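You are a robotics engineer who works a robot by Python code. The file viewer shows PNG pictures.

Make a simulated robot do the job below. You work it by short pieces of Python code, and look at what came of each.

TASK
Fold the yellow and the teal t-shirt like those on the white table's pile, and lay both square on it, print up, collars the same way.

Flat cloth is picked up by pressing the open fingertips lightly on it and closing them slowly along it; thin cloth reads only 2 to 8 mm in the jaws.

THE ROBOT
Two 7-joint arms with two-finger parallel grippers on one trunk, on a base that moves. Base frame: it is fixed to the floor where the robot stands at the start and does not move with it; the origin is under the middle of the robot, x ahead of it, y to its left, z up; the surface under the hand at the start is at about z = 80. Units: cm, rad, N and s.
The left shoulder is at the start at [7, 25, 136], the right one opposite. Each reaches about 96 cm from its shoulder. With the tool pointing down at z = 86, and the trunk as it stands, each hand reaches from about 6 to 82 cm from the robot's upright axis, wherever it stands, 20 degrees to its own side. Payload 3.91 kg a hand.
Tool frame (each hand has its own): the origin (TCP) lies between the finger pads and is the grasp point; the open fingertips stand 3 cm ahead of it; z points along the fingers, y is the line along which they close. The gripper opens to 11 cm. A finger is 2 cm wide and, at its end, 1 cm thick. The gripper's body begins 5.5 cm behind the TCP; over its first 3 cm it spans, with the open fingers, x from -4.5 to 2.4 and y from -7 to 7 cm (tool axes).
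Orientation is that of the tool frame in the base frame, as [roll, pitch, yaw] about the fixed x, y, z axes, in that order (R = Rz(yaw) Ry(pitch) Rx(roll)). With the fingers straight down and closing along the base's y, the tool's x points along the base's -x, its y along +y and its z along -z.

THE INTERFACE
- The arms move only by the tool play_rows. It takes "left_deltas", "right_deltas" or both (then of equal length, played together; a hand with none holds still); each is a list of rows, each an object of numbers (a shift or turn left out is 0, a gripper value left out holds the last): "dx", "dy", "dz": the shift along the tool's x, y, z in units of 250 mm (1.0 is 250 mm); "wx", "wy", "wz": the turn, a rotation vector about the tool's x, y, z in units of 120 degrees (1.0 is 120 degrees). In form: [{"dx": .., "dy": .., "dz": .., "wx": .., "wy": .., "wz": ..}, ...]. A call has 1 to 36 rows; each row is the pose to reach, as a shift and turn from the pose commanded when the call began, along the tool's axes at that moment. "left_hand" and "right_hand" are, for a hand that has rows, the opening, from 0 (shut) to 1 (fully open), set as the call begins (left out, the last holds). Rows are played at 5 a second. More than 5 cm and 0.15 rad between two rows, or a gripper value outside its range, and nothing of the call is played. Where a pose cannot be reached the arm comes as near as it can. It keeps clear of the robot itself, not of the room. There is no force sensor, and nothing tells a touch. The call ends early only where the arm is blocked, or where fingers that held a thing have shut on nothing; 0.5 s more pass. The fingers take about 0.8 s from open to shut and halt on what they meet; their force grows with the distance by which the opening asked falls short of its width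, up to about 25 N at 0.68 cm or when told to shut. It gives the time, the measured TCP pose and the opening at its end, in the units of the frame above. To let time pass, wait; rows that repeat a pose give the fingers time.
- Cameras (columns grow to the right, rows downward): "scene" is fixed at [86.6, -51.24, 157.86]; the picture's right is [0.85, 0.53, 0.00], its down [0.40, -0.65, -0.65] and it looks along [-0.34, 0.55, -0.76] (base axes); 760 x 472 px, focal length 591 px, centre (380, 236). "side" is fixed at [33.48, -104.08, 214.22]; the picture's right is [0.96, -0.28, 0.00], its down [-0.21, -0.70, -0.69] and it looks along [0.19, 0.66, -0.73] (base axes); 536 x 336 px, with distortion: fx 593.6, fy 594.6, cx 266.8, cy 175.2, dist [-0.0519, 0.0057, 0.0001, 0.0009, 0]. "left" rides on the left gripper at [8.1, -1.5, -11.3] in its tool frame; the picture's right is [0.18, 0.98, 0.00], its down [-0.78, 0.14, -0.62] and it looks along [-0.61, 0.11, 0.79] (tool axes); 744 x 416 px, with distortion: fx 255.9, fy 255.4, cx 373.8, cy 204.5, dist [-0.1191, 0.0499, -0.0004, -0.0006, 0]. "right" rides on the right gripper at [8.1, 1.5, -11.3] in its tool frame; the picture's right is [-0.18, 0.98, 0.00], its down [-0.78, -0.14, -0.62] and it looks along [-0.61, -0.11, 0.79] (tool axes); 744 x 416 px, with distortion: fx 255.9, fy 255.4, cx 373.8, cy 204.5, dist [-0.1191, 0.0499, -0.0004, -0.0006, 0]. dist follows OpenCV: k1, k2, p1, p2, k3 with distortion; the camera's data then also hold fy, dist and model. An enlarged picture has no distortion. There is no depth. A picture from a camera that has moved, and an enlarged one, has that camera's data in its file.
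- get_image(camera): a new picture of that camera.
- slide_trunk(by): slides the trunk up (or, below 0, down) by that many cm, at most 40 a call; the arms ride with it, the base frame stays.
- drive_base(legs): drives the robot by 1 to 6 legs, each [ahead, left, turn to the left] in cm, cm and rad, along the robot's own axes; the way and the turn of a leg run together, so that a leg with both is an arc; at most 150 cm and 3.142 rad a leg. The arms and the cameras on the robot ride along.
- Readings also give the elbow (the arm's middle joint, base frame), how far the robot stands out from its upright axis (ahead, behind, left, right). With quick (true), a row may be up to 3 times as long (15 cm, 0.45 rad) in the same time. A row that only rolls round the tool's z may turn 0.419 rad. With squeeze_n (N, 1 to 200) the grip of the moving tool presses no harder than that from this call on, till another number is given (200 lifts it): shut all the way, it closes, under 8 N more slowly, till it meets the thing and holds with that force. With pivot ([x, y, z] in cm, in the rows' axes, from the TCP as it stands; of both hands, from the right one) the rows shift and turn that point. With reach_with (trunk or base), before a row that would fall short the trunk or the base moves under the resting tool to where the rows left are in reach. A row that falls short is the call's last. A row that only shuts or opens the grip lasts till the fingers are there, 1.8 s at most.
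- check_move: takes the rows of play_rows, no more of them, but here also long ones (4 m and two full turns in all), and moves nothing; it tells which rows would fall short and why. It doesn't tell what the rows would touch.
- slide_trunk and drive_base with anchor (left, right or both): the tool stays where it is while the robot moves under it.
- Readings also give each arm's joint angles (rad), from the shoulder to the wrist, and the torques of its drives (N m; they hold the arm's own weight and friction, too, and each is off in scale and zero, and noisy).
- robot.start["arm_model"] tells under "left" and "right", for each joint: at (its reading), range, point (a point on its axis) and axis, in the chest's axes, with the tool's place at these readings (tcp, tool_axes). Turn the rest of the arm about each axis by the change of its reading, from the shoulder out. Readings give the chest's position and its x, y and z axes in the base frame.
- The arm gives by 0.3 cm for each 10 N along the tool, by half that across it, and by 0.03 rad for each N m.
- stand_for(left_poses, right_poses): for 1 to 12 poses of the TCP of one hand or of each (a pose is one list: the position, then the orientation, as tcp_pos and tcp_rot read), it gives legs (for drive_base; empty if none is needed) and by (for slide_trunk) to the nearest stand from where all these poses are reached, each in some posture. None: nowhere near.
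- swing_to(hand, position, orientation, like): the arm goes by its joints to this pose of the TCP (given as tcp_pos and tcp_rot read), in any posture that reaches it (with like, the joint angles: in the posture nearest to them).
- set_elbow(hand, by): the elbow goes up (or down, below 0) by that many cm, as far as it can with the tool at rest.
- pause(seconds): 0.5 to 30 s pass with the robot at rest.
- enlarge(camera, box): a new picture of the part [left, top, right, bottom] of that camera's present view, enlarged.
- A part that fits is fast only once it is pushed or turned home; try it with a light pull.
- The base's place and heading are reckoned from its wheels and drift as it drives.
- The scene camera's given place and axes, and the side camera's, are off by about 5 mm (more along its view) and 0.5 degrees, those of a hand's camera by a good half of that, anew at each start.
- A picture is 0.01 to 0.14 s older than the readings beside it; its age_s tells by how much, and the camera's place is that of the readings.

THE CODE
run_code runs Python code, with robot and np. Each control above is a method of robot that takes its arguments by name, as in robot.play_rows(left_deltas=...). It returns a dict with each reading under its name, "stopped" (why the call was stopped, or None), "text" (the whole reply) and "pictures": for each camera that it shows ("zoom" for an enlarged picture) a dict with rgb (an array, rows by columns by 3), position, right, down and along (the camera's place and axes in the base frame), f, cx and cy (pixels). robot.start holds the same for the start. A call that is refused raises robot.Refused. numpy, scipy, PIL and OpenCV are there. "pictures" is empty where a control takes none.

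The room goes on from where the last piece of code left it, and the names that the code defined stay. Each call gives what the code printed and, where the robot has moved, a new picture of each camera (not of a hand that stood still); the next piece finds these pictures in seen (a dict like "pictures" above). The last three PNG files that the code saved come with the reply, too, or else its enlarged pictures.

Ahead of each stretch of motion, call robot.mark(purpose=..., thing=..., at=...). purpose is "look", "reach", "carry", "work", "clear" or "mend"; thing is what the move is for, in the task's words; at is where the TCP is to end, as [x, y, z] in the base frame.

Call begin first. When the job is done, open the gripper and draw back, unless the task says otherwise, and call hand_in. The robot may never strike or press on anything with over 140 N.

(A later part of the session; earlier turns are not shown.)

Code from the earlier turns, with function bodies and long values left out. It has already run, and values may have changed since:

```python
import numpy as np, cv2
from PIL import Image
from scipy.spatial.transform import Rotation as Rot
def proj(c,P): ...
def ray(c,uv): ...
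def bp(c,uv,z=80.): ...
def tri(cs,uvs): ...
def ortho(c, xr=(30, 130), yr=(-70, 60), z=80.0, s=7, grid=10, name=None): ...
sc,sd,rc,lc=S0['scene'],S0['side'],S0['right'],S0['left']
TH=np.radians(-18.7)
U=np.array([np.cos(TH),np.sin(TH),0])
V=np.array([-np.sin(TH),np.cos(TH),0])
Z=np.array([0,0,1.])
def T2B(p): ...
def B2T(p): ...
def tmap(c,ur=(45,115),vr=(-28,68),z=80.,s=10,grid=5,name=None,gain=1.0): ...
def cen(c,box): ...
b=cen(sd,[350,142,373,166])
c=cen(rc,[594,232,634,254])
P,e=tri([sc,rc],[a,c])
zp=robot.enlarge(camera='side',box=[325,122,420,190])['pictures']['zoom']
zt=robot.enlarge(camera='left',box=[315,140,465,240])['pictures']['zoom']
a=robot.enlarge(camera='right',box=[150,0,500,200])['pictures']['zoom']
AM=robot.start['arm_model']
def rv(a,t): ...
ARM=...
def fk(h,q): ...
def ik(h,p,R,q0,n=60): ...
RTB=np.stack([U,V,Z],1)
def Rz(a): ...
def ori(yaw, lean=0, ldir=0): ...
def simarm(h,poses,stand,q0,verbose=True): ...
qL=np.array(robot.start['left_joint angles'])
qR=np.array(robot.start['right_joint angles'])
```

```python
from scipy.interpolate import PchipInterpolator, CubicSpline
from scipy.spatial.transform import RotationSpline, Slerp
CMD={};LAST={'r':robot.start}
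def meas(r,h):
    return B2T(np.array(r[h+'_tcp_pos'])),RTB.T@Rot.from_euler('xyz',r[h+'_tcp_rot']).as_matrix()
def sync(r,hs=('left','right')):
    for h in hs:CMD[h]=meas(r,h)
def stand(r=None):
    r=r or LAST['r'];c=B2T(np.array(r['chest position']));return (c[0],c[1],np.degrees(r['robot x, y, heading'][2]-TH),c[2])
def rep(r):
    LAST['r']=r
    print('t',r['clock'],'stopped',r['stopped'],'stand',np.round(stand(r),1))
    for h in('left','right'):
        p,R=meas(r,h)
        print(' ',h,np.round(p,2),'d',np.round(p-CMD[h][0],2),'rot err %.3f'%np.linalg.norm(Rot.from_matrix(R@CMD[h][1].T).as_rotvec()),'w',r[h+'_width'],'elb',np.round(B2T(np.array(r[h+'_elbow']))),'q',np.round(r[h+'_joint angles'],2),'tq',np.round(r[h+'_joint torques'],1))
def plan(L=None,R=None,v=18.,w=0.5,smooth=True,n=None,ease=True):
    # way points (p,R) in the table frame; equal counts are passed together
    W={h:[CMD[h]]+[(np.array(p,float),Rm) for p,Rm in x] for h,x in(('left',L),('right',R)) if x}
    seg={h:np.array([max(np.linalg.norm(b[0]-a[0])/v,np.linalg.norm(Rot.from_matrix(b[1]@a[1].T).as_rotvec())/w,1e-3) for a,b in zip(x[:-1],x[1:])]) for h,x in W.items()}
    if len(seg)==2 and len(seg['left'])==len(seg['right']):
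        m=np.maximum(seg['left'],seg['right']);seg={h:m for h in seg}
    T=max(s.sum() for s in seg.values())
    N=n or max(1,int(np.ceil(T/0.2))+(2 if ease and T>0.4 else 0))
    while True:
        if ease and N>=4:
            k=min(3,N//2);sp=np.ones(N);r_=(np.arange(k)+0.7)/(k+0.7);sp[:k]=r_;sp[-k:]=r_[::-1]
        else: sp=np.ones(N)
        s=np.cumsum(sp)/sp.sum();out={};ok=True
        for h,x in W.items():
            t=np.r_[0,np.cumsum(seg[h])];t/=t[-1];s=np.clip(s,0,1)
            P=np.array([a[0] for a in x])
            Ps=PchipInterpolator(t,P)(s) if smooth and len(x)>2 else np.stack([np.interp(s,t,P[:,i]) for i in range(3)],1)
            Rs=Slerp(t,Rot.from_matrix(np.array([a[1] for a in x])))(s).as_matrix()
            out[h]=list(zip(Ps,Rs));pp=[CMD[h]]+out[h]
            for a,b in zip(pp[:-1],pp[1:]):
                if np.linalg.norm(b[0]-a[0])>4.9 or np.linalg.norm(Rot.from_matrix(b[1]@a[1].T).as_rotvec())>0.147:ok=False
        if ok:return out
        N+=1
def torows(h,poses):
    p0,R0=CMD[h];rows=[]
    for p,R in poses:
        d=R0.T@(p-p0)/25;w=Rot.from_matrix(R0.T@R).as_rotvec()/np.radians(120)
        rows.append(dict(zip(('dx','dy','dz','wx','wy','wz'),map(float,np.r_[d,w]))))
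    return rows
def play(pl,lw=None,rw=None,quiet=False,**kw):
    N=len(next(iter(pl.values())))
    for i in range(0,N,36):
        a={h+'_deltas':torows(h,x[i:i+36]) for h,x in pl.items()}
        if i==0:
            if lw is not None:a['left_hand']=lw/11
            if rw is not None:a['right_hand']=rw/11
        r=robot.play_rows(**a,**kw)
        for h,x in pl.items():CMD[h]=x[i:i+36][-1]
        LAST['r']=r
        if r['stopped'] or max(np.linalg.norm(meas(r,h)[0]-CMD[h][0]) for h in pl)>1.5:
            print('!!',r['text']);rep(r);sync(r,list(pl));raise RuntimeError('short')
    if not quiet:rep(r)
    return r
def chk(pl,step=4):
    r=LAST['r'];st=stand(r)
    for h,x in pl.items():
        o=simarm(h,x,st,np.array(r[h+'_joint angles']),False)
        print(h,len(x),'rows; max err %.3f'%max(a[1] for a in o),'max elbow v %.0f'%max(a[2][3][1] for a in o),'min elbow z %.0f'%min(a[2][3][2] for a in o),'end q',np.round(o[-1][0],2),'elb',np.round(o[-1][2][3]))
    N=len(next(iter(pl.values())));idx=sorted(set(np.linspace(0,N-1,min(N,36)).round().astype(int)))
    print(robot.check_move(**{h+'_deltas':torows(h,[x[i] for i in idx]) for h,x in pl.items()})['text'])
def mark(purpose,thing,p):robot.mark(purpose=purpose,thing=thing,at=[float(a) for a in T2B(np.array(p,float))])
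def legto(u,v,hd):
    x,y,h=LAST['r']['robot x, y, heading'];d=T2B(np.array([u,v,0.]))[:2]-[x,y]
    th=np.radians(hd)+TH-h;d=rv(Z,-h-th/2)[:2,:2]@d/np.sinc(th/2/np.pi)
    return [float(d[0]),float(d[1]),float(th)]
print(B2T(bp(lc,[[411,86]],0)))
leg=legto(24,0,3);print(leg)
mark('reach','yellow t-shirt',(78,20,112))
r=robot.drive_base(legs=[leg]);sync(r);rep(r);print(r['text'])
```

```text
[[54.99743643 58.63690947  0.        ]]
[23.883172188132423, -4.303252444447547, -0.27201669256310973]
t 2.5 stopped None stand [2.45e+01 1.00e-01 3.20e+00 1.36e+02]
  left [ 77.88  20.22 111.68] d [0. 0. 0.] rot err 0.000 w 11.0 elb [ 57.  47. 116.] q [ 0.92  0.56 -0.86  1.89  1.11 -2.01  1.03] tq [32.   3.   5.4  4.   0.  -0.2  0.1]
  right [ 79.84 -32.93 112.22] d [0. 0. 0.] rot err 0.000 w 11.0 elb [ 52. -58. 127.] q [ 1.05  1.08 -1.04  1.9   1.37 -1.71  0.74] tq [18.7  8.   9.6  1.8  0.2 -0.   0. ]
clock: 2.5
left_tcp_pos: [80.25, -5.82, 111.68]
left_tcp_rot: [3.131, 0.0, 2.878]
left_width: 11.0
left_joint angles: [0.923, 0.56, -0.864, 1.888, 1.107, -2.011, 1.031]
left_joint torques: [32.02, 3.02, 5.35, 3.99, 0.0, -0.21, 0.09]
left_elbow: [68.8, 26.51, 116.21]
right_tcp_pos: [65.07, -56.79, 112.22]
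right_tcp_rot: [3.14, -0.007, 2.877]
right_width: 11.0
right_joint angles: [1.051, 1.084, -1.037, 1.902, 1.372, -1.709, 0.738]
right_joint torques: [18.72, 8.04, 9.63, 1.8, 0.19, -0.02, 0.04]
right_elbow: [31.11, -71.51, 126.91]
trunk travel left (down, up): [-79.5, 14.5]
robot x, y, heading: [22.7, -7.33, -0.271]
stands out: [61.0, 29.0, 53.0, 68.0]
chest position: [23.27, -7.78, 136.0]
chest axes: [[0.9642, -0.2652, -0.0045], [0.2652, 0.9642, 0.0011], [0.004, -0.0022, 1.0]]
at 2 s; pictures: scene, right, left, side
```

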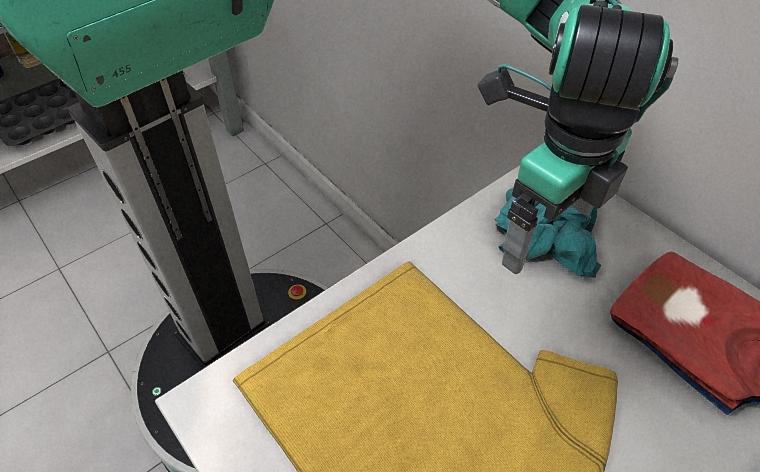

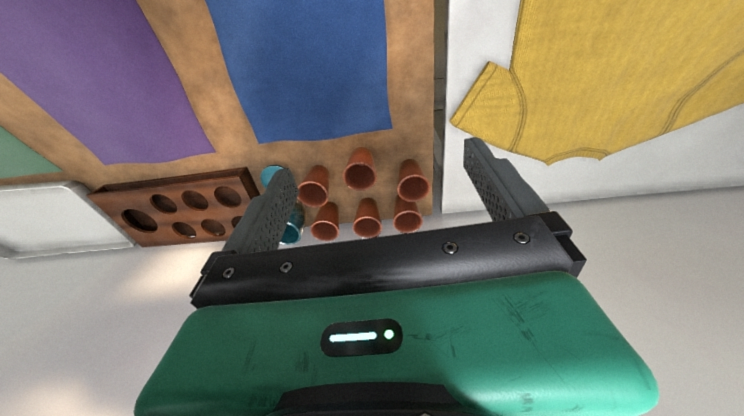

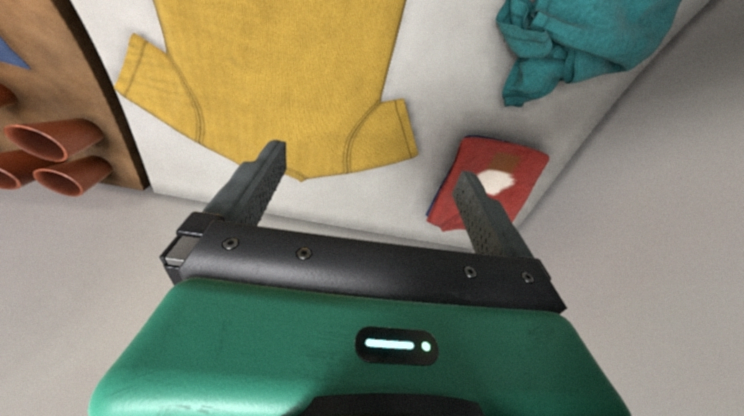

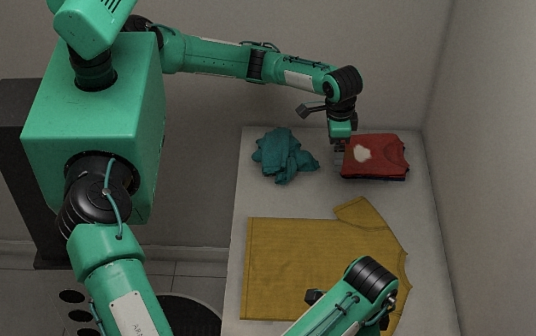

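```python
S1=seen
tmap(seen['left'],name='o1.png');tmap(seen['right'],name='o2.png')
pl=plan(L=[((86.5,28.2,88),ori(-20))],R=[((62,5,100),ori(0)),((55.9,20.3,88),ori(0))],v=25)
chk(pl)
```

```text
left 17 rows; max err 0.000 max elbow v 48 min elbow z 112 end q [ 0.8   0.54 -1.04  1.29  0.94 -1.46  0.21] elb [ 55.  46. 112.]
right 17 rows; max err 0.000 max elbow v -17 min elbow z 107 end q [ 0.75 -0.11 -1.59  1.53  0.75 -1.61  1.69] elb [ 59. -17. 107.]
every row is in reach
at 2 s; pictures: scene, side, o1.png, o2.png
```

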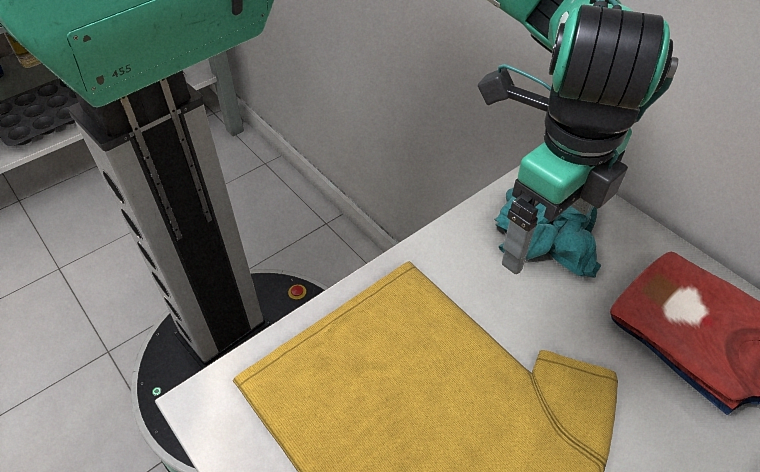

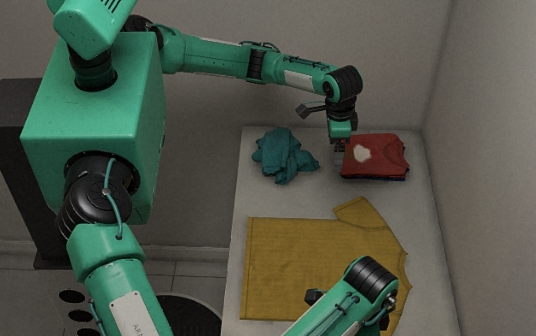

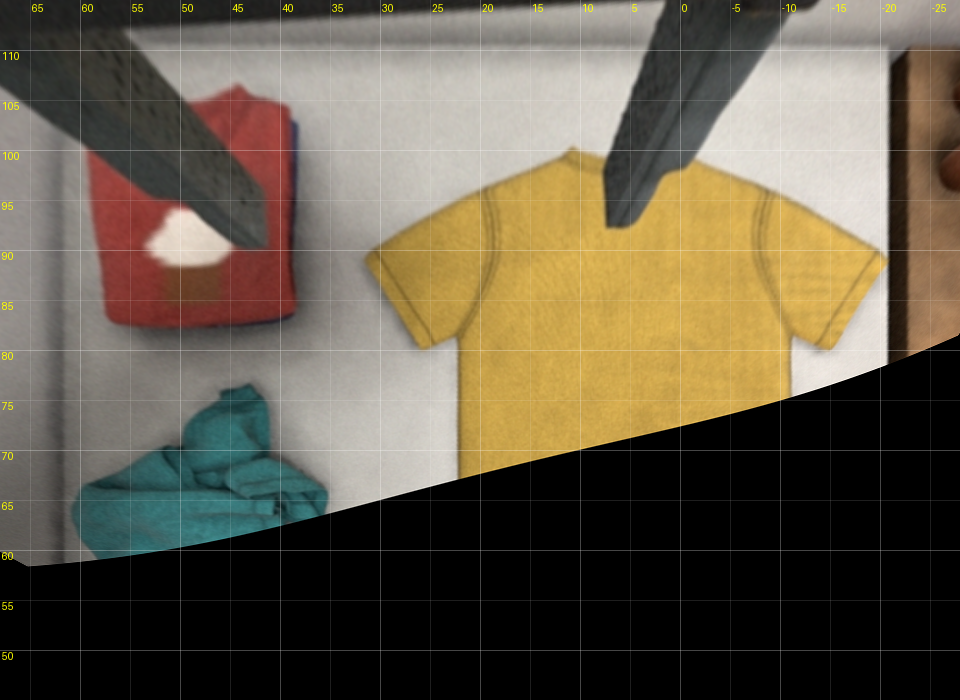

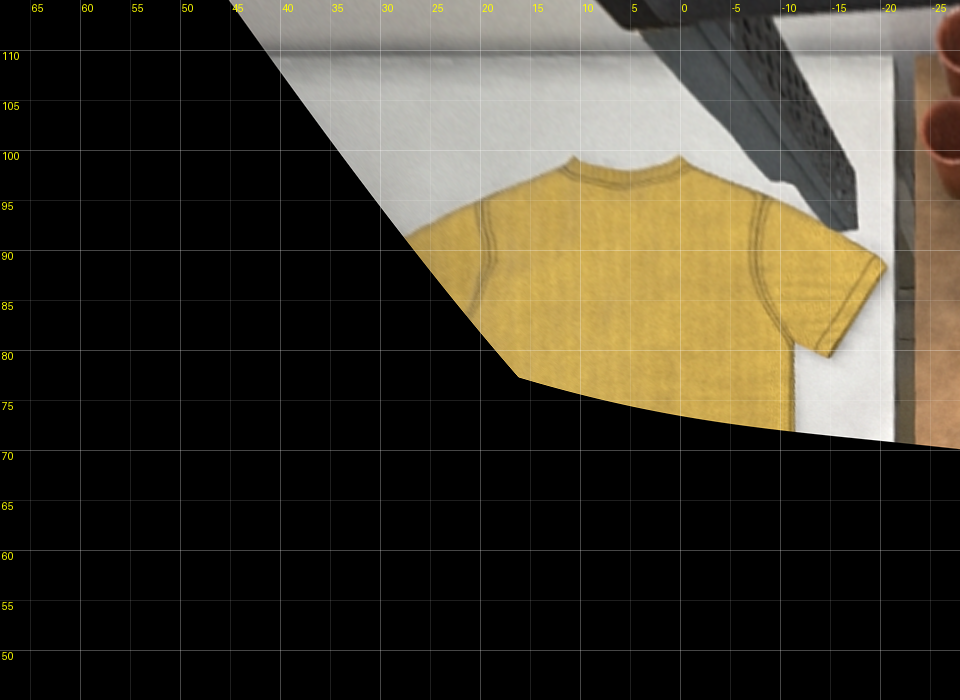

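```python
def tip(p,R):return (np.array(p,float)-3*R[:,2],R)
def tipof(h):p,R=CMD[h];return p+3*R[:,2]
mark('reach','yellow t-shirt',(87.6,28.8,86))
pl=plan(L=[tip((84,25.5,94),ori(0)),tip((87.6,28.8,83),ori(0))],R=[tip((61,8,96),ori(0)),tip((55.9,20.1,83),ori(0))],v=25)
r=play(pl,lw=2.8,rw=2.8)
def near(h,c=None,half=9,z=80.2,name=None,ctr=None):
    c=c or LAST['r']['pictures'].get(h) or robot.get_image(camera=h)['pictures'][h]
    p=tipof(h) if ctr is None else ctr
    return tmap(c,ur=(round(p[0])-half,round(p[0])+half),vr=(round(p[1])-half,round(p[1])+half),z=z,s=int(450/2/half),grid=1 if half<10 else 2,name=name)
def side_by(ims,name):
    W=sum(i.width for i in ims);I=Image.new('RGB',(W,max(i.height for i in ims)));x=0
    for i in ims:I.paste(i,(x,0));x+=i.width
    I.save(name)
side_by([near('left'),near('right')],'o1.png')
```

```text
t 7.1 stopped None stand [ 24.4   0.4   3.2 136. ]
  left [87.46 28.87 86.11] d [-0.14  0.07  0.11] rot err 0.005 w 2.85 elb [ 55.  46. 113.] q [ 0.85  0.54 -1.13  1.23  0.99 -1.38  0.55] tq [34.8  4.2  4.3  4.8 -0.2 -0.2  0.1]
  right [55.87 20.23 86.1 ] d [-0.03  0.13  0.1 ] rot err 0.003 w 2.79 elb [ 59. -17. 107.] q [ 0.75 -0.1  -1.63  1.51  0.75 -1.56  1.7 ] tq [16.9 -8.9  6.7  6.1  0.1 -0.  -0. ]
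at 7 s; pictures: scene, right, left, side, o1.png
```

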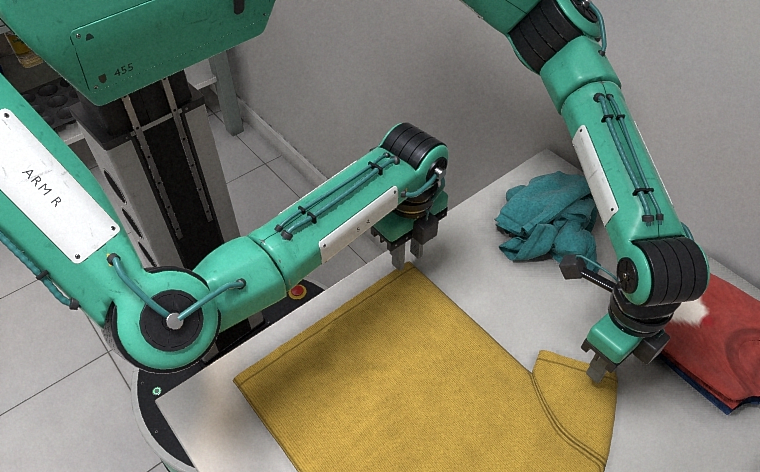

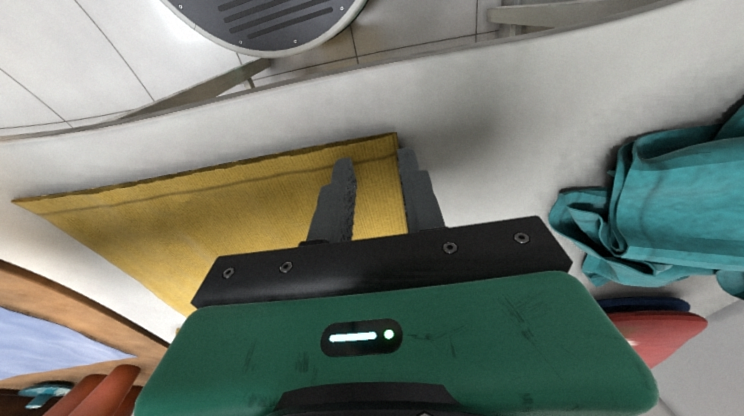

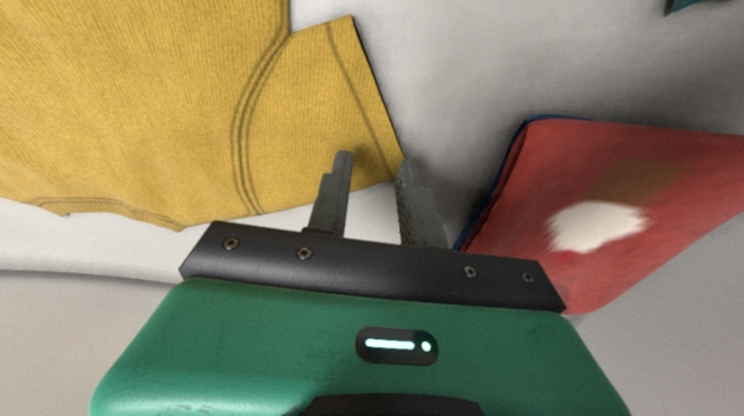

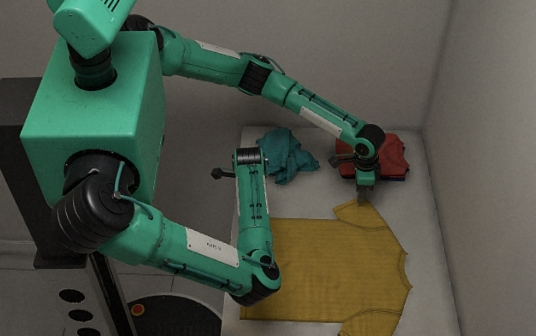

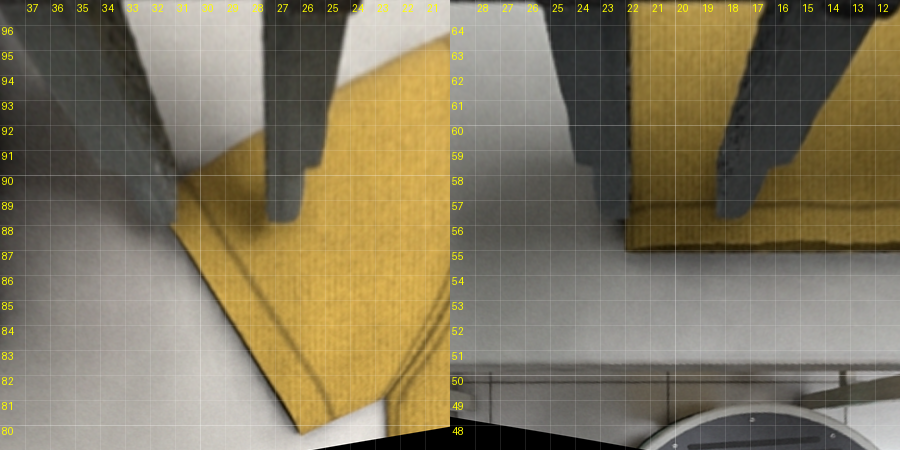

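```python
S2=seen
zl=robot.enlarge(camera='left',box=[270,0,470,200])['pictures']['zoom'];Image.fromarray(zl['rgb']).save('o1.png')
zr=robot.enlarge(camera='right',box=[310,115,450,215])['pictures']['zoom'];Image.fromarray(zr['rgb']).save('o2.png')
for a,b in [([403,99],[353,15]),([382,101],[291,35]),([303,181],[181,231])]:
    P,e=tri([S1['left'],S2['left']],[a,b]);print(np.round(B2T(P),2),e)
for z in (79.5,80,80.5):
    p=B2T(bp(S2['right'],[[397,132.5],[12,202]],z));print(z,np.round(p,2).tolist())
for h,uv in (('left',[[352,151],[404,158]]),('right',[[351,157],[397,150]])):
    p,R=meas(r,h)
    for s in(-1,1):print(h,proj(S2[h],T2B(p+R@np.array([1,s*1.41,3]))),proj(S2[h],T2B(p+R@np.array([0.7,s*1.41,3]))))
```

```text
[79.82 25.97 80.46] [1.57811969438441, 4.742611585246386]
[81.25 22.63 80.07] [0.06814185073586224, 0.23313533417002422]
[100.    11.24  79.98] [0.548504338203449, 1.165331436096314]
79.5 [[55.32, 22.08, 79.5], [55.52, -13.1, 79.5]]
80 [[55.11, 22.07, 80.0], [55.31, -12.12, 80.0]]
80.5 [[54.9, 22.06, 80.5], [55.09, -11.15, 80.5]]
left [355.70930155 149.22923581] [355.04532603 153.57447161]
left [400.51135062 156.60810192] [399.3870075  160.79330525]
right [348.08970602 156.86616294] [349.20984845 161.06669267]
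right [393.12624962 149.54121684] [393.77925966 153.9009642 ]
at 7 s; pictures: o1.png, o2.png
```

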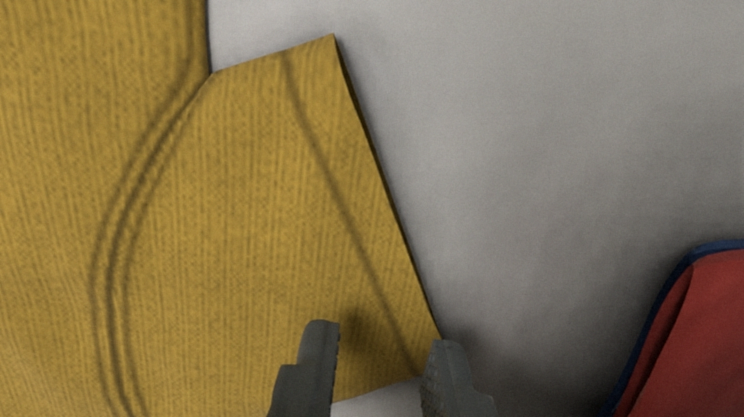

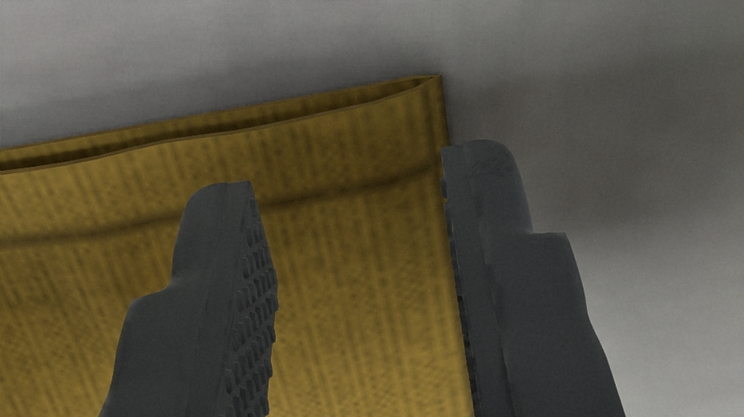

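```python
mark('reach','yellow t-shirt',(87.7,29.0,82.9))
pl=plan(L=[tip((87.7,29.0,79.85),ori(0))],R=[tip((56.3,19.8,79.85),ori(0))],n=5)
r=play(pl)
def zoomh(h,name=None,box=(290,105,460,215)):
    z=robot.enlarge(camera=h,box=list(box))['pictures']['zoom'];I=Image.fromarray(z['rgb'])
    if name:I.save(name)
    return I
side_by([zoomh('left'),zoomh('right')],'o1.png')
```

```text
t 8.4 stopped None stand [ 24.3   0.4   3.2 136. ]
  left [87.56 29.02 83.09] d [-0.14  0.02  0.24] rot err 0.005 w 2.85 elb [ 55.  45. 112.] q [ 0.82  0.5  -1.14  1.14  0.98 -1.33  0.51] tq [32.5  2.6  3.2  3.6 -0.2  0.  -0. ]
  right [56.23 19.99 83.4 ] d [-0.07  0.19  0.55] rot err 0.003 w 2.77 elb [ 58. -17. 106.] q [ 0.72 -0.1  -1.64  1.45  0.73 -1.51  1.66] tq [14.3 -5.7  3.9  2.8  0.  -0.2 -0.1]
at 9 s; pictures: scene, right, left, side, o1.png
```

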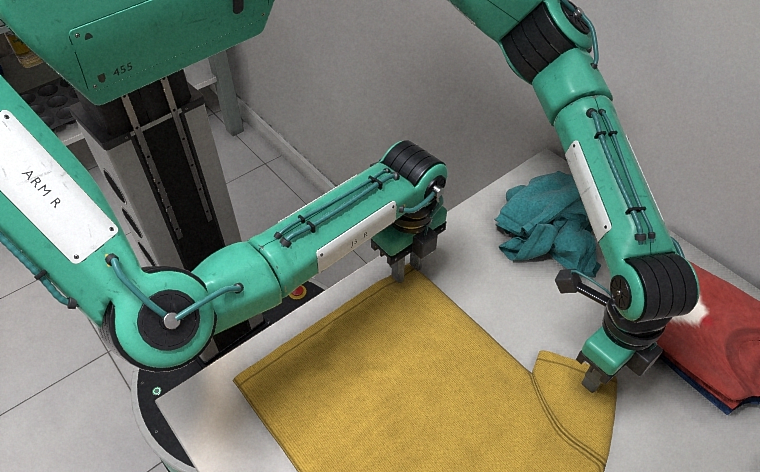

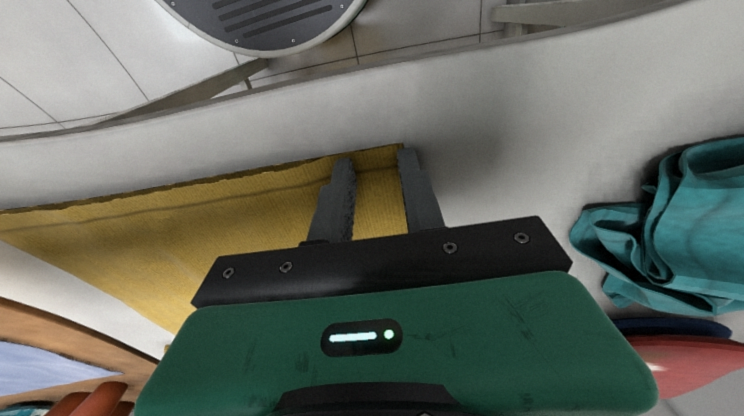

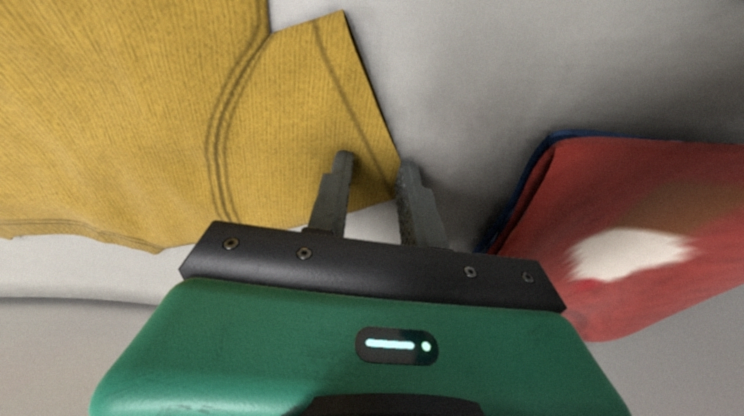

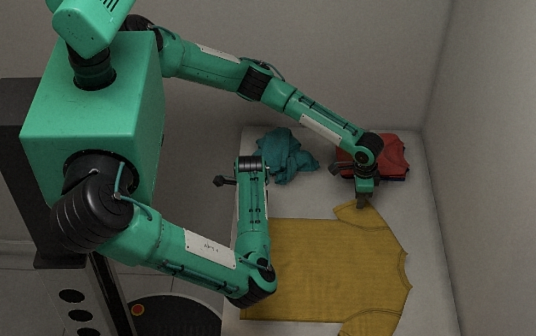

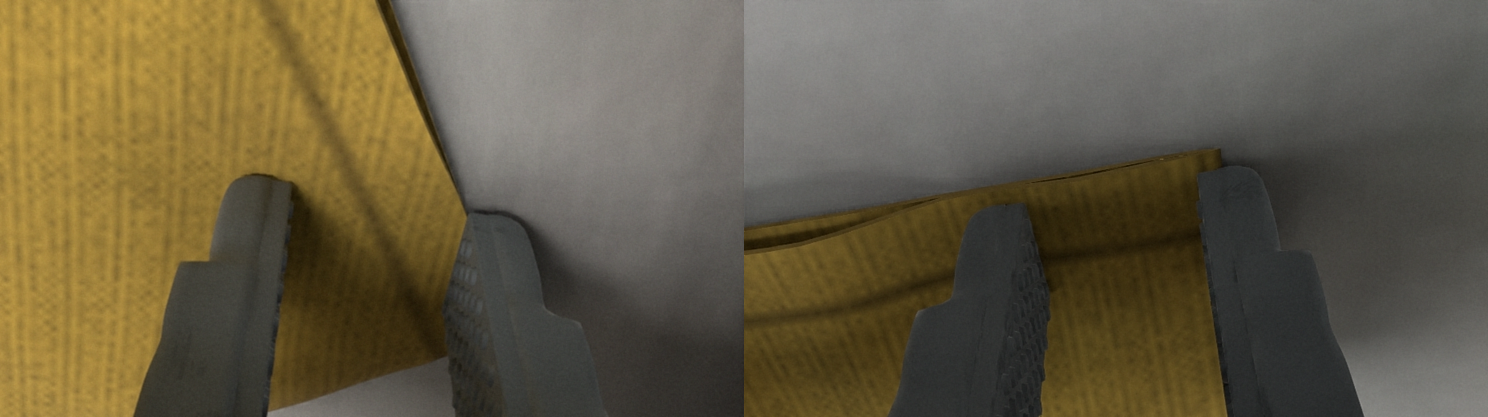

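```python
mark('work','yellow t-shirt',(87.7,27.9,82.8))
pl=plan(L=[tip((87.7,27.9,79.8),ori(0))],R=[tip((56.3,18.7,80.05),ori(0))],n=4,ease=False)
pl={h:x+[x[-1]]*2 for h,x in pl.items()}
r=play(pl,lw=0,rw=0,squeeze_n=7)
print(r['text'])
side_by([zoomh('left'),zoomh('right')],'o1.png')
```

```text
t 10.4 stopped None stand [ 24.3   0.4   3.2 136. ]
  left [87.56 27.97 83.06] d [-0.14  0.07  0.26] rot err 0.003 w 0.25 elb [ 56.  44. 112.] q [ 0.82  0.49 -1.14  1.14  0.96 -1.33  0.52] tq [31.6  4.1  4.2  4.6 -0.1 -0.1 -0. ]
  right [56.26 18.86 83.42] d [-0.04  0.16  0.37] rot err 0.004 w 0.0 elb [ 58. -18. 106.] q [ 0.72 -0.07 -1.64  1.49  0.72 -1.51  1.67] tq [13.8 -6.7  4.2  4.5  0.2  0.   0. ]
clock: 10.4
left_tcp_pos: [91.91, -1.58, 83.06]
left_tcp_rot: [-3.14, 0.002, 2.815]
left_width: 0.25
left_joint angles: [0.824, 0.49, -1.14, 1.143, 0.965, -1.332, 0.524]
left_joint torques: [31.64, 4.09, 4.19, 4.56, -0.06, -0.07, -0.02]
left_elbow: [66.82, 24.21, 112.1]
right_tcp_pos: [59.34, -0.17, 83.42]
right_tcp_rot: [3.138, 0.002, 2.816]
right_width: 0.0
right_joint angles: [0.723, -0.068, -1.639, 1.491, 0.721, -1.511, 1.669]
right_joint torques: [13.82, -6.67, 4.19, 4.49, 0.16, 0.05, 0.02]
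right_elbow: [49.4, -35.89, 106.11]
left joints allow a turn about the tool's z of: [3.665, -2.967]
right joints allow a turn about the tool's z of: [1.745, -5.061]
trunk travel left (down, up): [-79.5, 14.5]
robot x, y, heading: [22.7, -7.33, -0.271]
stands out: [71.0, 29.0, 51.0, 31.0]
chest position: [23.17, -7.44, 135.99]
chest axes: [[0.9642, -0.2652, -0.003], [0.2652, 0.9642, -0.001], [0.0032, 0.0001, 1.0]]
at 10 s; pictures: scene, right, left, side, o1.png
```

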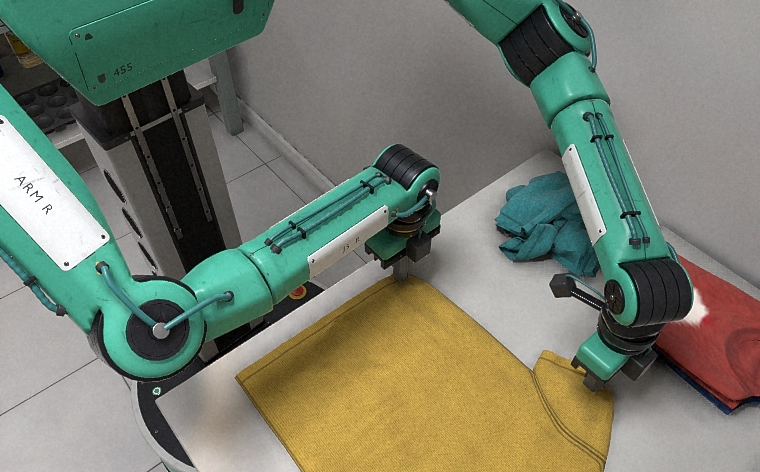

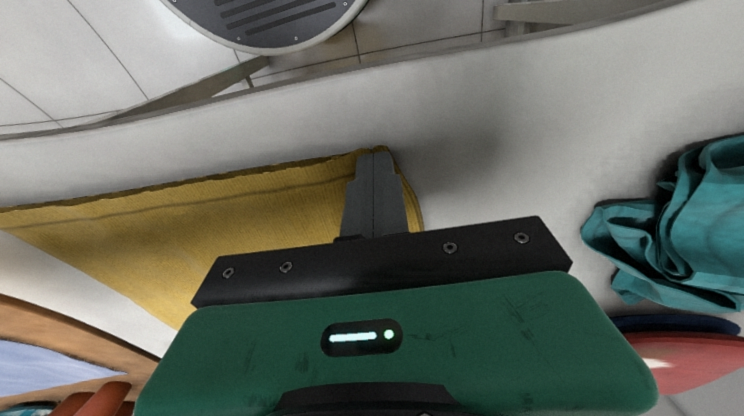

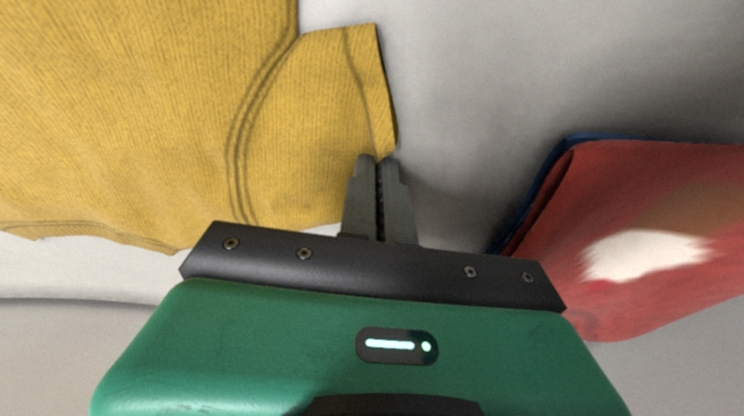

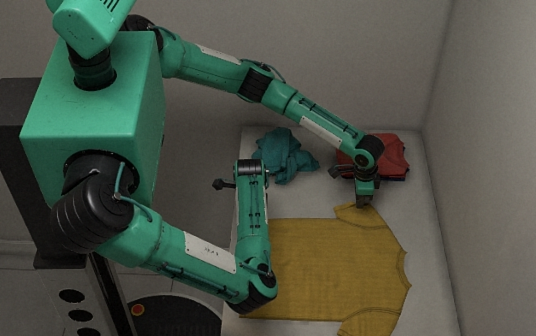

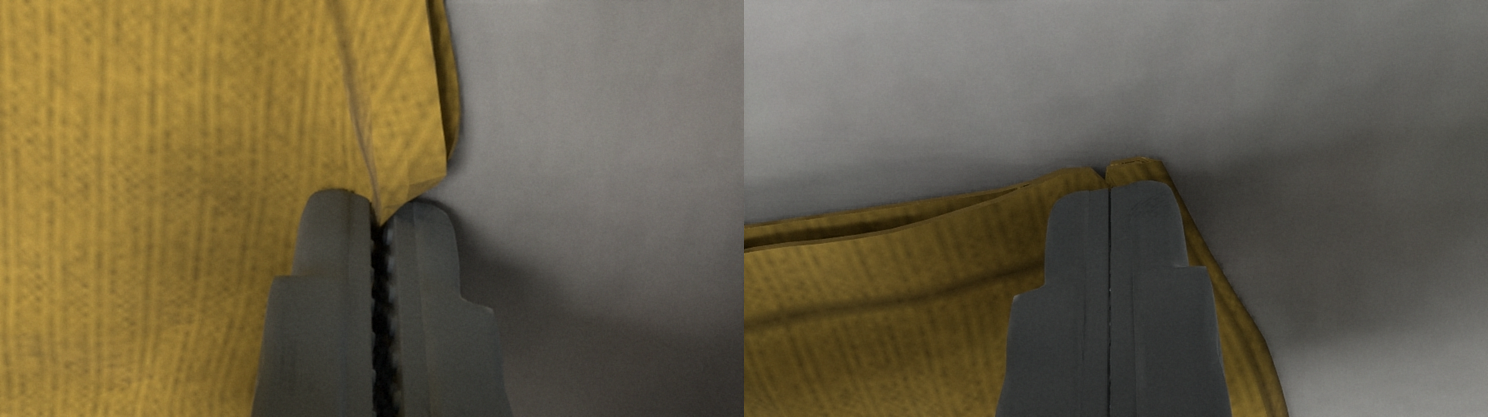

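```python
mark('work','yellow t-shirt',(87.7,26.8,87))
pl=plan(L=[tip((87.7,26.8,84.5),ori(0,3,-90))],R=[tip((56.3,18.0,82.6),ori(0,3,-90))],n=4)
r=play(pl,squeeze_n=20)
side_by([zoomh('left'),zoomh('right')],'o1.png')
```

```text
t 11.7 stopped None stand [ 24.4   0.4   3.2 136. ]
  left [87.54 26.8  87.73] d [-0.16  0.16  0.23] rot err 0.005 w 0.21 elb [ 56.  45. 114.] q [ 0.88  0.51 -1.16  1.26  0.95 -1.44  0.62] tq [35.3  3.3  4.6  5.  -0.1 -0.1 -0. ]
  right [56.18 17.97 85.71] d [-0.12  0.13  0.11] rot err 0.006 w 0.0 elb [ 59. -20. 107.] q [ 0.74 -0.02 -1.62  1.59  0.73 -1.52  1.7 ] tq [16.7 -7.9  6.7  6.   0.1  0.  -0. ]
at 12 s; pictures: scene, right, left, side, o1.png
```

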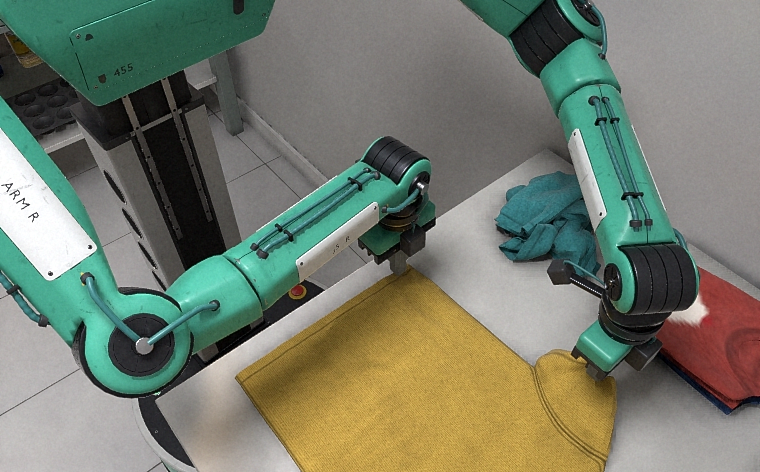

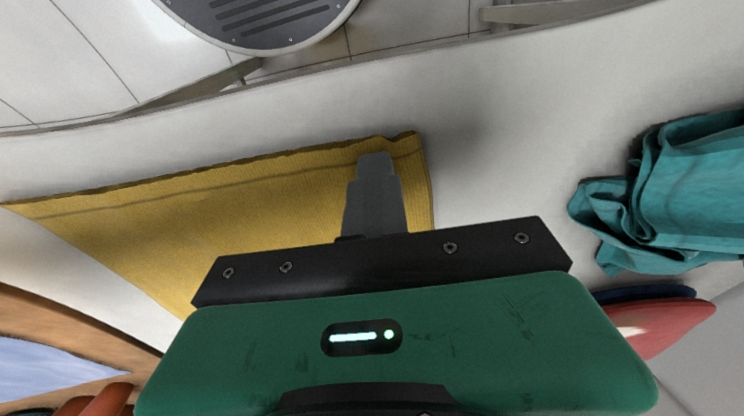

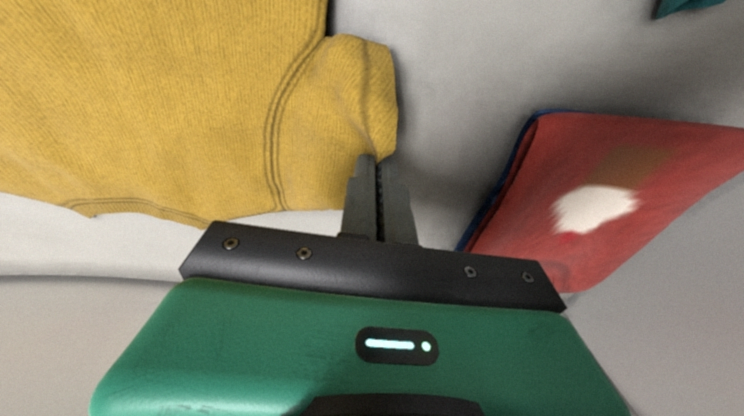

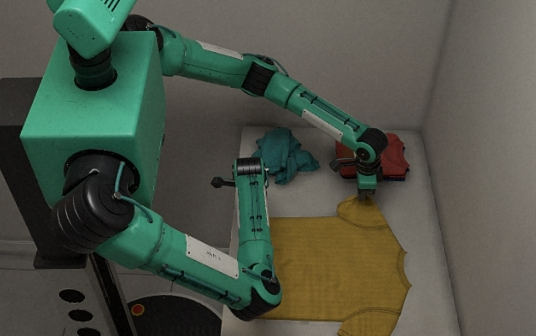

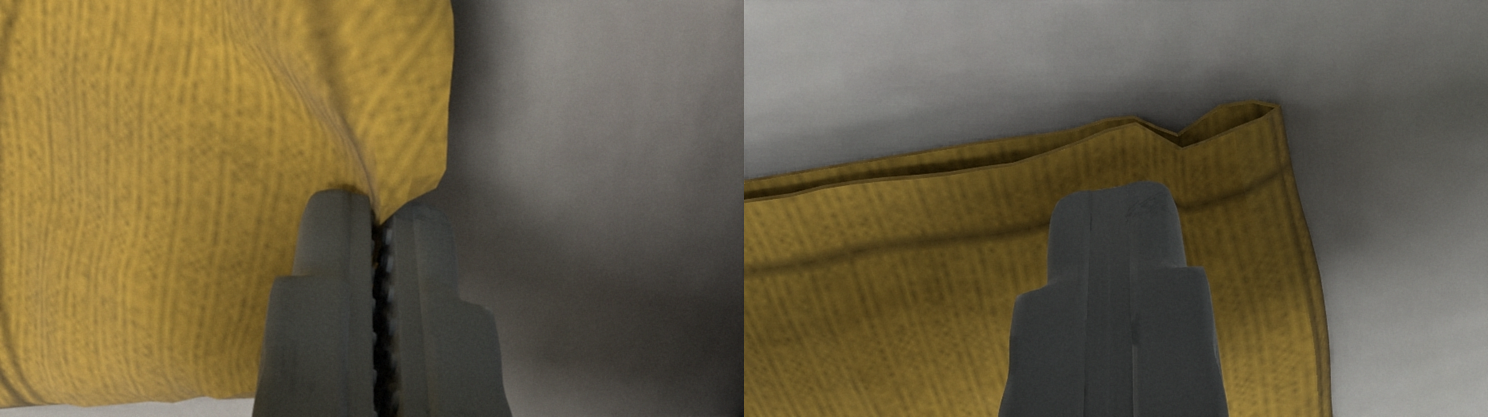

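```python
print(B2T(bp(seen['right'],[[415,130],[422,150],[431,190]],80.4)))
side_by([near('right',z=80.4),near('left',z=81)],'o1.png')
```

```text
[[55.22204093 21.28201903 80.4       ]
 [56.82675123 21.65586468 80.4       ]
 [60.50166903 22.15085782 80.4       ]]
at 12 s; pictures: o1.png
```

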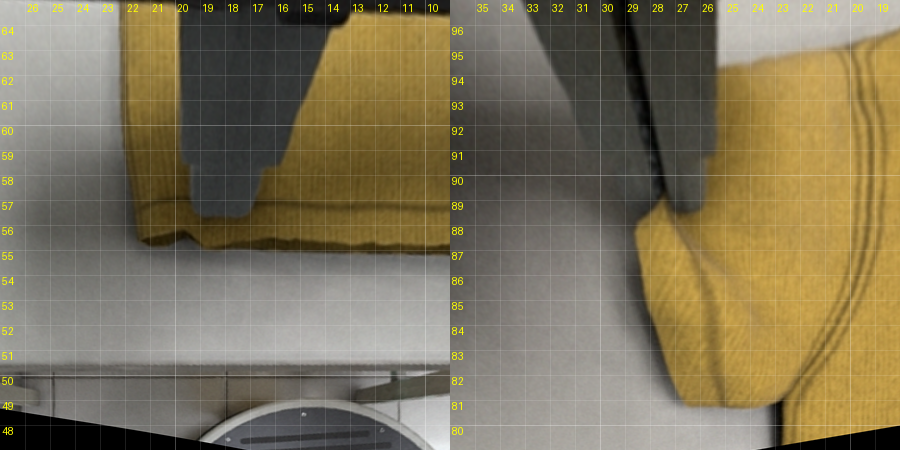

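```python
mark('mend','yellow t-shirt',(56.6,19.9,83.1))
pl=plan(R=[tip((56.6,19.8,82.2),ori(0,1,90)),tip((56.6,19.95,80.1),ori(0,2,90))],n=6)
r=play(pl,rw=3.9)
a=zoomh('right')
pl=plan(R=[tip((56.6,18.6,80.1),ori(0,1,90))],n=4,ease=False)
pl={h:x+[x[-1]]*2 for h,x in pl.items()}
r=play(pl,rw=0,squeeze_n=7)
side_by([a,zoomh('right')],'o1.png')
```

```text
t 13.6 stopped None stand [ 24.4   0.4   3.2 136. ]
  left [87.53 26.68 87.64] d [-0.17  0.04  0.14] rot err 0.003 w 0.21 elb [ 56.  45. 114.] q [ 0.88  0.51 -1.16  1.26  0.95 -1.44  0.62] tq [35.2  3.1  4.8  4.5 -0.3 -0.2 -0.1]
  right [56.57 20.19 83.38] d [-0.03  0.14  0.28] rot err 0.003 w 3.91 elb [ 58. -16. 106.] q [ 0.73 -0.12 -1.64  1.42  0.74 -1.53  1.66] tq [15.9 -9.3  5.6  5.3  0.2  0.1 -0. ]
t 15.4 stopped None stand [ 24.4   0.4   3.2 136. ]
  left [87.52 26.68 87.63] d [-0.18  0.03  0.13] rot err 0.005 w 0.21 elb [ 56.  45. 114.] q [ 0.88  0.51 -1.16  1.25  0.95 -1.44  0.62] tq [35.4  3.5  4.6  4.7 -0.2 -0.1  0.1]
  right [56.58 18.82 83.4 ] d [-0.02  0.16  0.3 ] rot err 0.004 w 1.54 elb [ 58. -18. 106.] q [ 0.73 -0.08 -1.64  1.48  0.72 -1.53  1.67] tq [15.5 -8.6  5.4  4.8  0.1  0.2 -0. ]
at 16 s; pictures: scene, right, side, o1.png
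```

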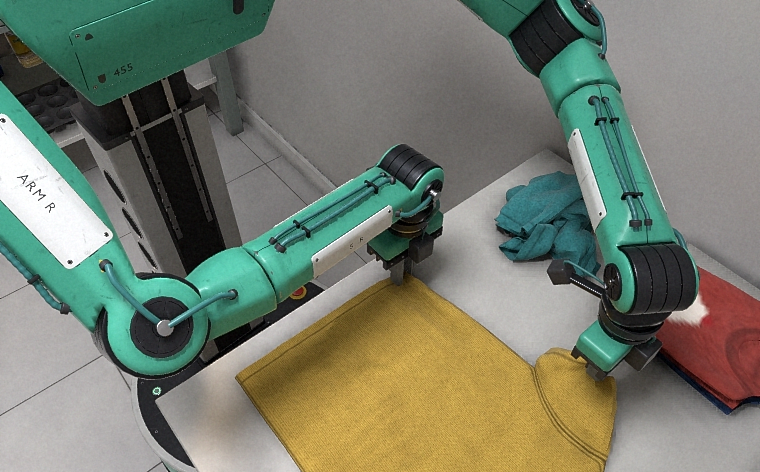

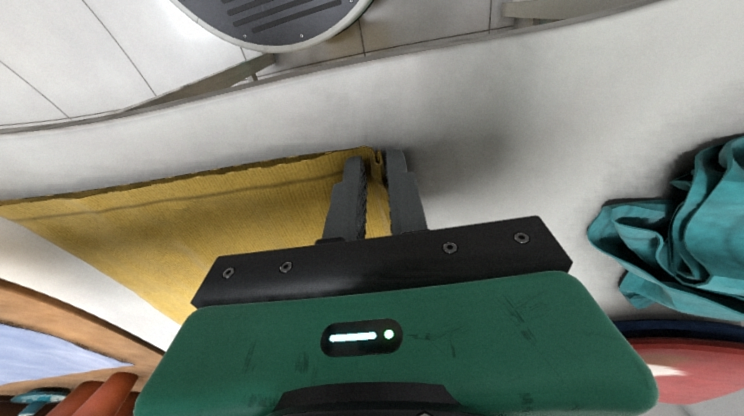

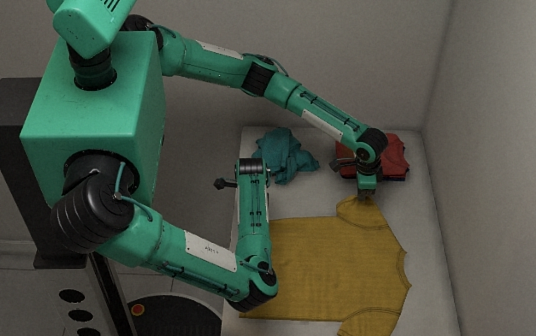

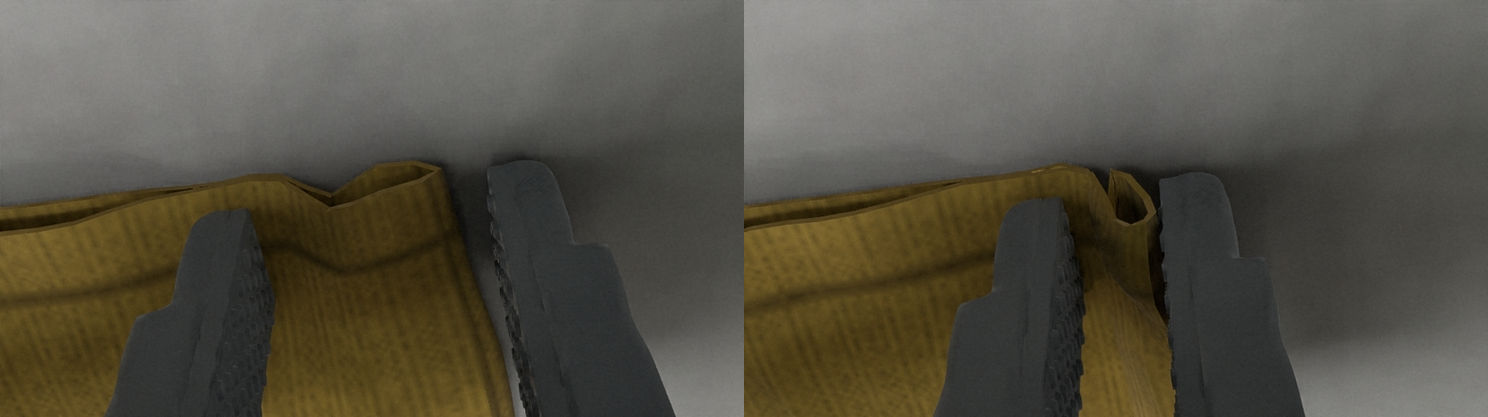

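```python
pl={'right':[tip((56.6,18.5,80.15),ori(0,1,90))]*2}
r=play(pl,rw=0,squeeze_n=20)
zoomh('right','o1.png')
```

```text
t 17.0 stopped None stand [ 24.4   0.4   3.2 136. ]
  left [87.53 26.69 87.62] d [-0.17  0.05  0.12] rot err 0.005 w 0.21 elb [ 56.  45. 114.] q [ 0.88  0.51 -1.16  1.26  0.95 -1.44  0.62] tq [34.3  3.3  4.   4.9 -0.4 -0.2 -0. ]
  right [56.59 18.8  83.42] d [-0.01  0.24  0.27] rot err 0.006 w 0.32 elb [ 59. -18. 107.] q [ 0.74 -0.08 -1.65  1.47  0.74 -1.53  1.67] tq [15.5 -6.6  5.3  5.   0.1 -0.1 -0. ]
at 17 s; pictures: scene, right, side, o1.png
```

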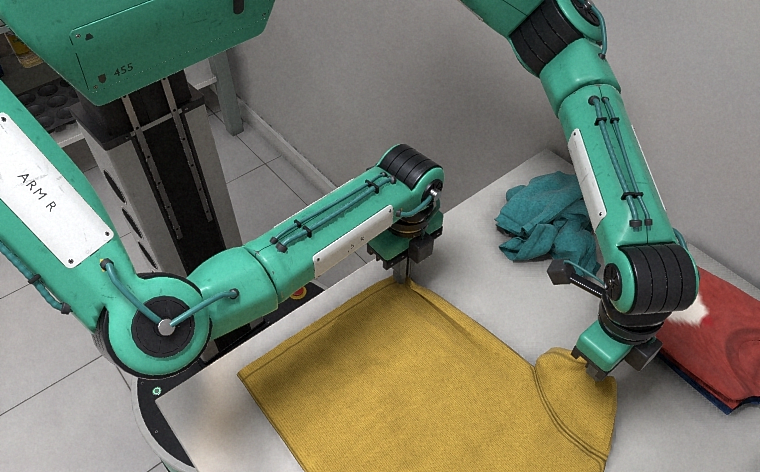

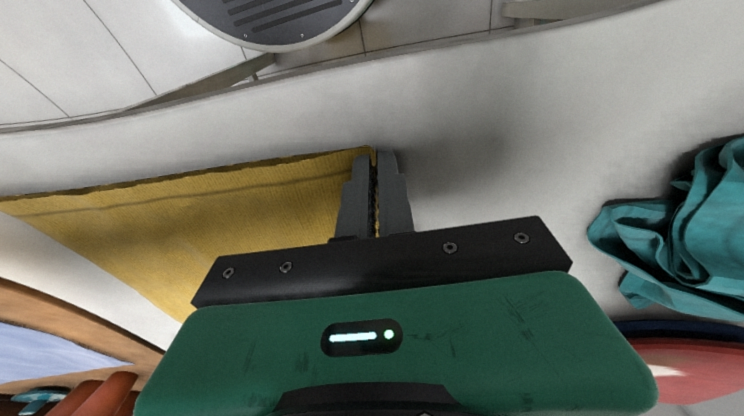

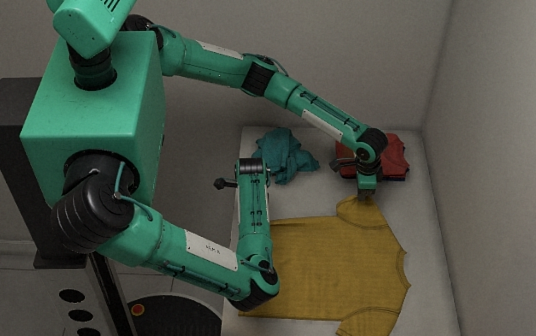

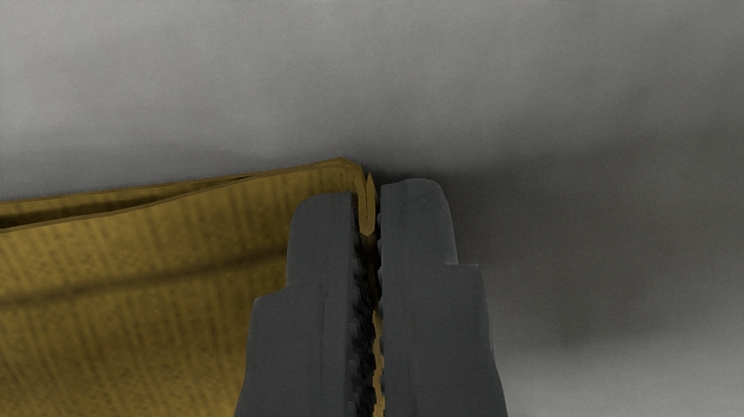

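```python
print(B2T(bp(seen['scene'],[[238,372],[233,380]],80.3)))
side_by([tmap(seen['scene'],vr=(-25,40),s=8),tmap(seen['side'],vr=(-25,40),s=8,gain=1.4)],'o1.png')
def arc(u0,u1,vf,rad,sg,lean,zend,a0=0,k=0.85,n=6,z0=80.3,yaw=0):
    # flap on side sg (+1 left) about the line v=vf
    out=[]
    for a in np.linspace(a0,180,n+1)[1:]:
        f=a/180;s_=np.sin(np.radians(a));c_=np.cos(np.radians(a))
        out.append(tip((u0+(u1-u0)*f,vf+sg*rad*c_*(1-0.08*s_),z0+k*rad*s_+(zend-z0)*f),ori(yaw,lean*f,-90*sg)))
    return out
Lw=arc(87.7,87.9,14.8,13.2,1,35,82.0,a0=20);Rw=arc(56.6,56.4,14.9,4.2,1,35,81.8,a0=10,k=0.95)
pl=plan(L=Lw,R=Rw,v=14);chk(pl)
```

```text
[[ 54.23184236 -10.79764382  80.3       ]
 [ 54.87017806 -11.99739845  80.3       ]]
left 15 rows; max err 0.040 max elbow v 45 min elbow z 114 end q [ 0.98 -0.4  -1.44  0.27  0.6  -1.57  0.8 ] elb [ 61.  10. 116.]
right 15 rows; max err 0.000 max elbow v -18 min elbow z 106 end q [ 0.59  0.45 -1.56  1.87  0.64 -0.85  1.52] elb [ 54. -38. 106.]
left hand would fall short: row 14, 15 (row 14: the arm would meet the robot's body; short by 0.9 cm and 0.017 rad; the last pose is in reach with the trunk moved by -5.0 cm; with reach_with the robot looks for a place from which the rows are in reach)
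at 17 s; pictures: scene, side, o1.png
```

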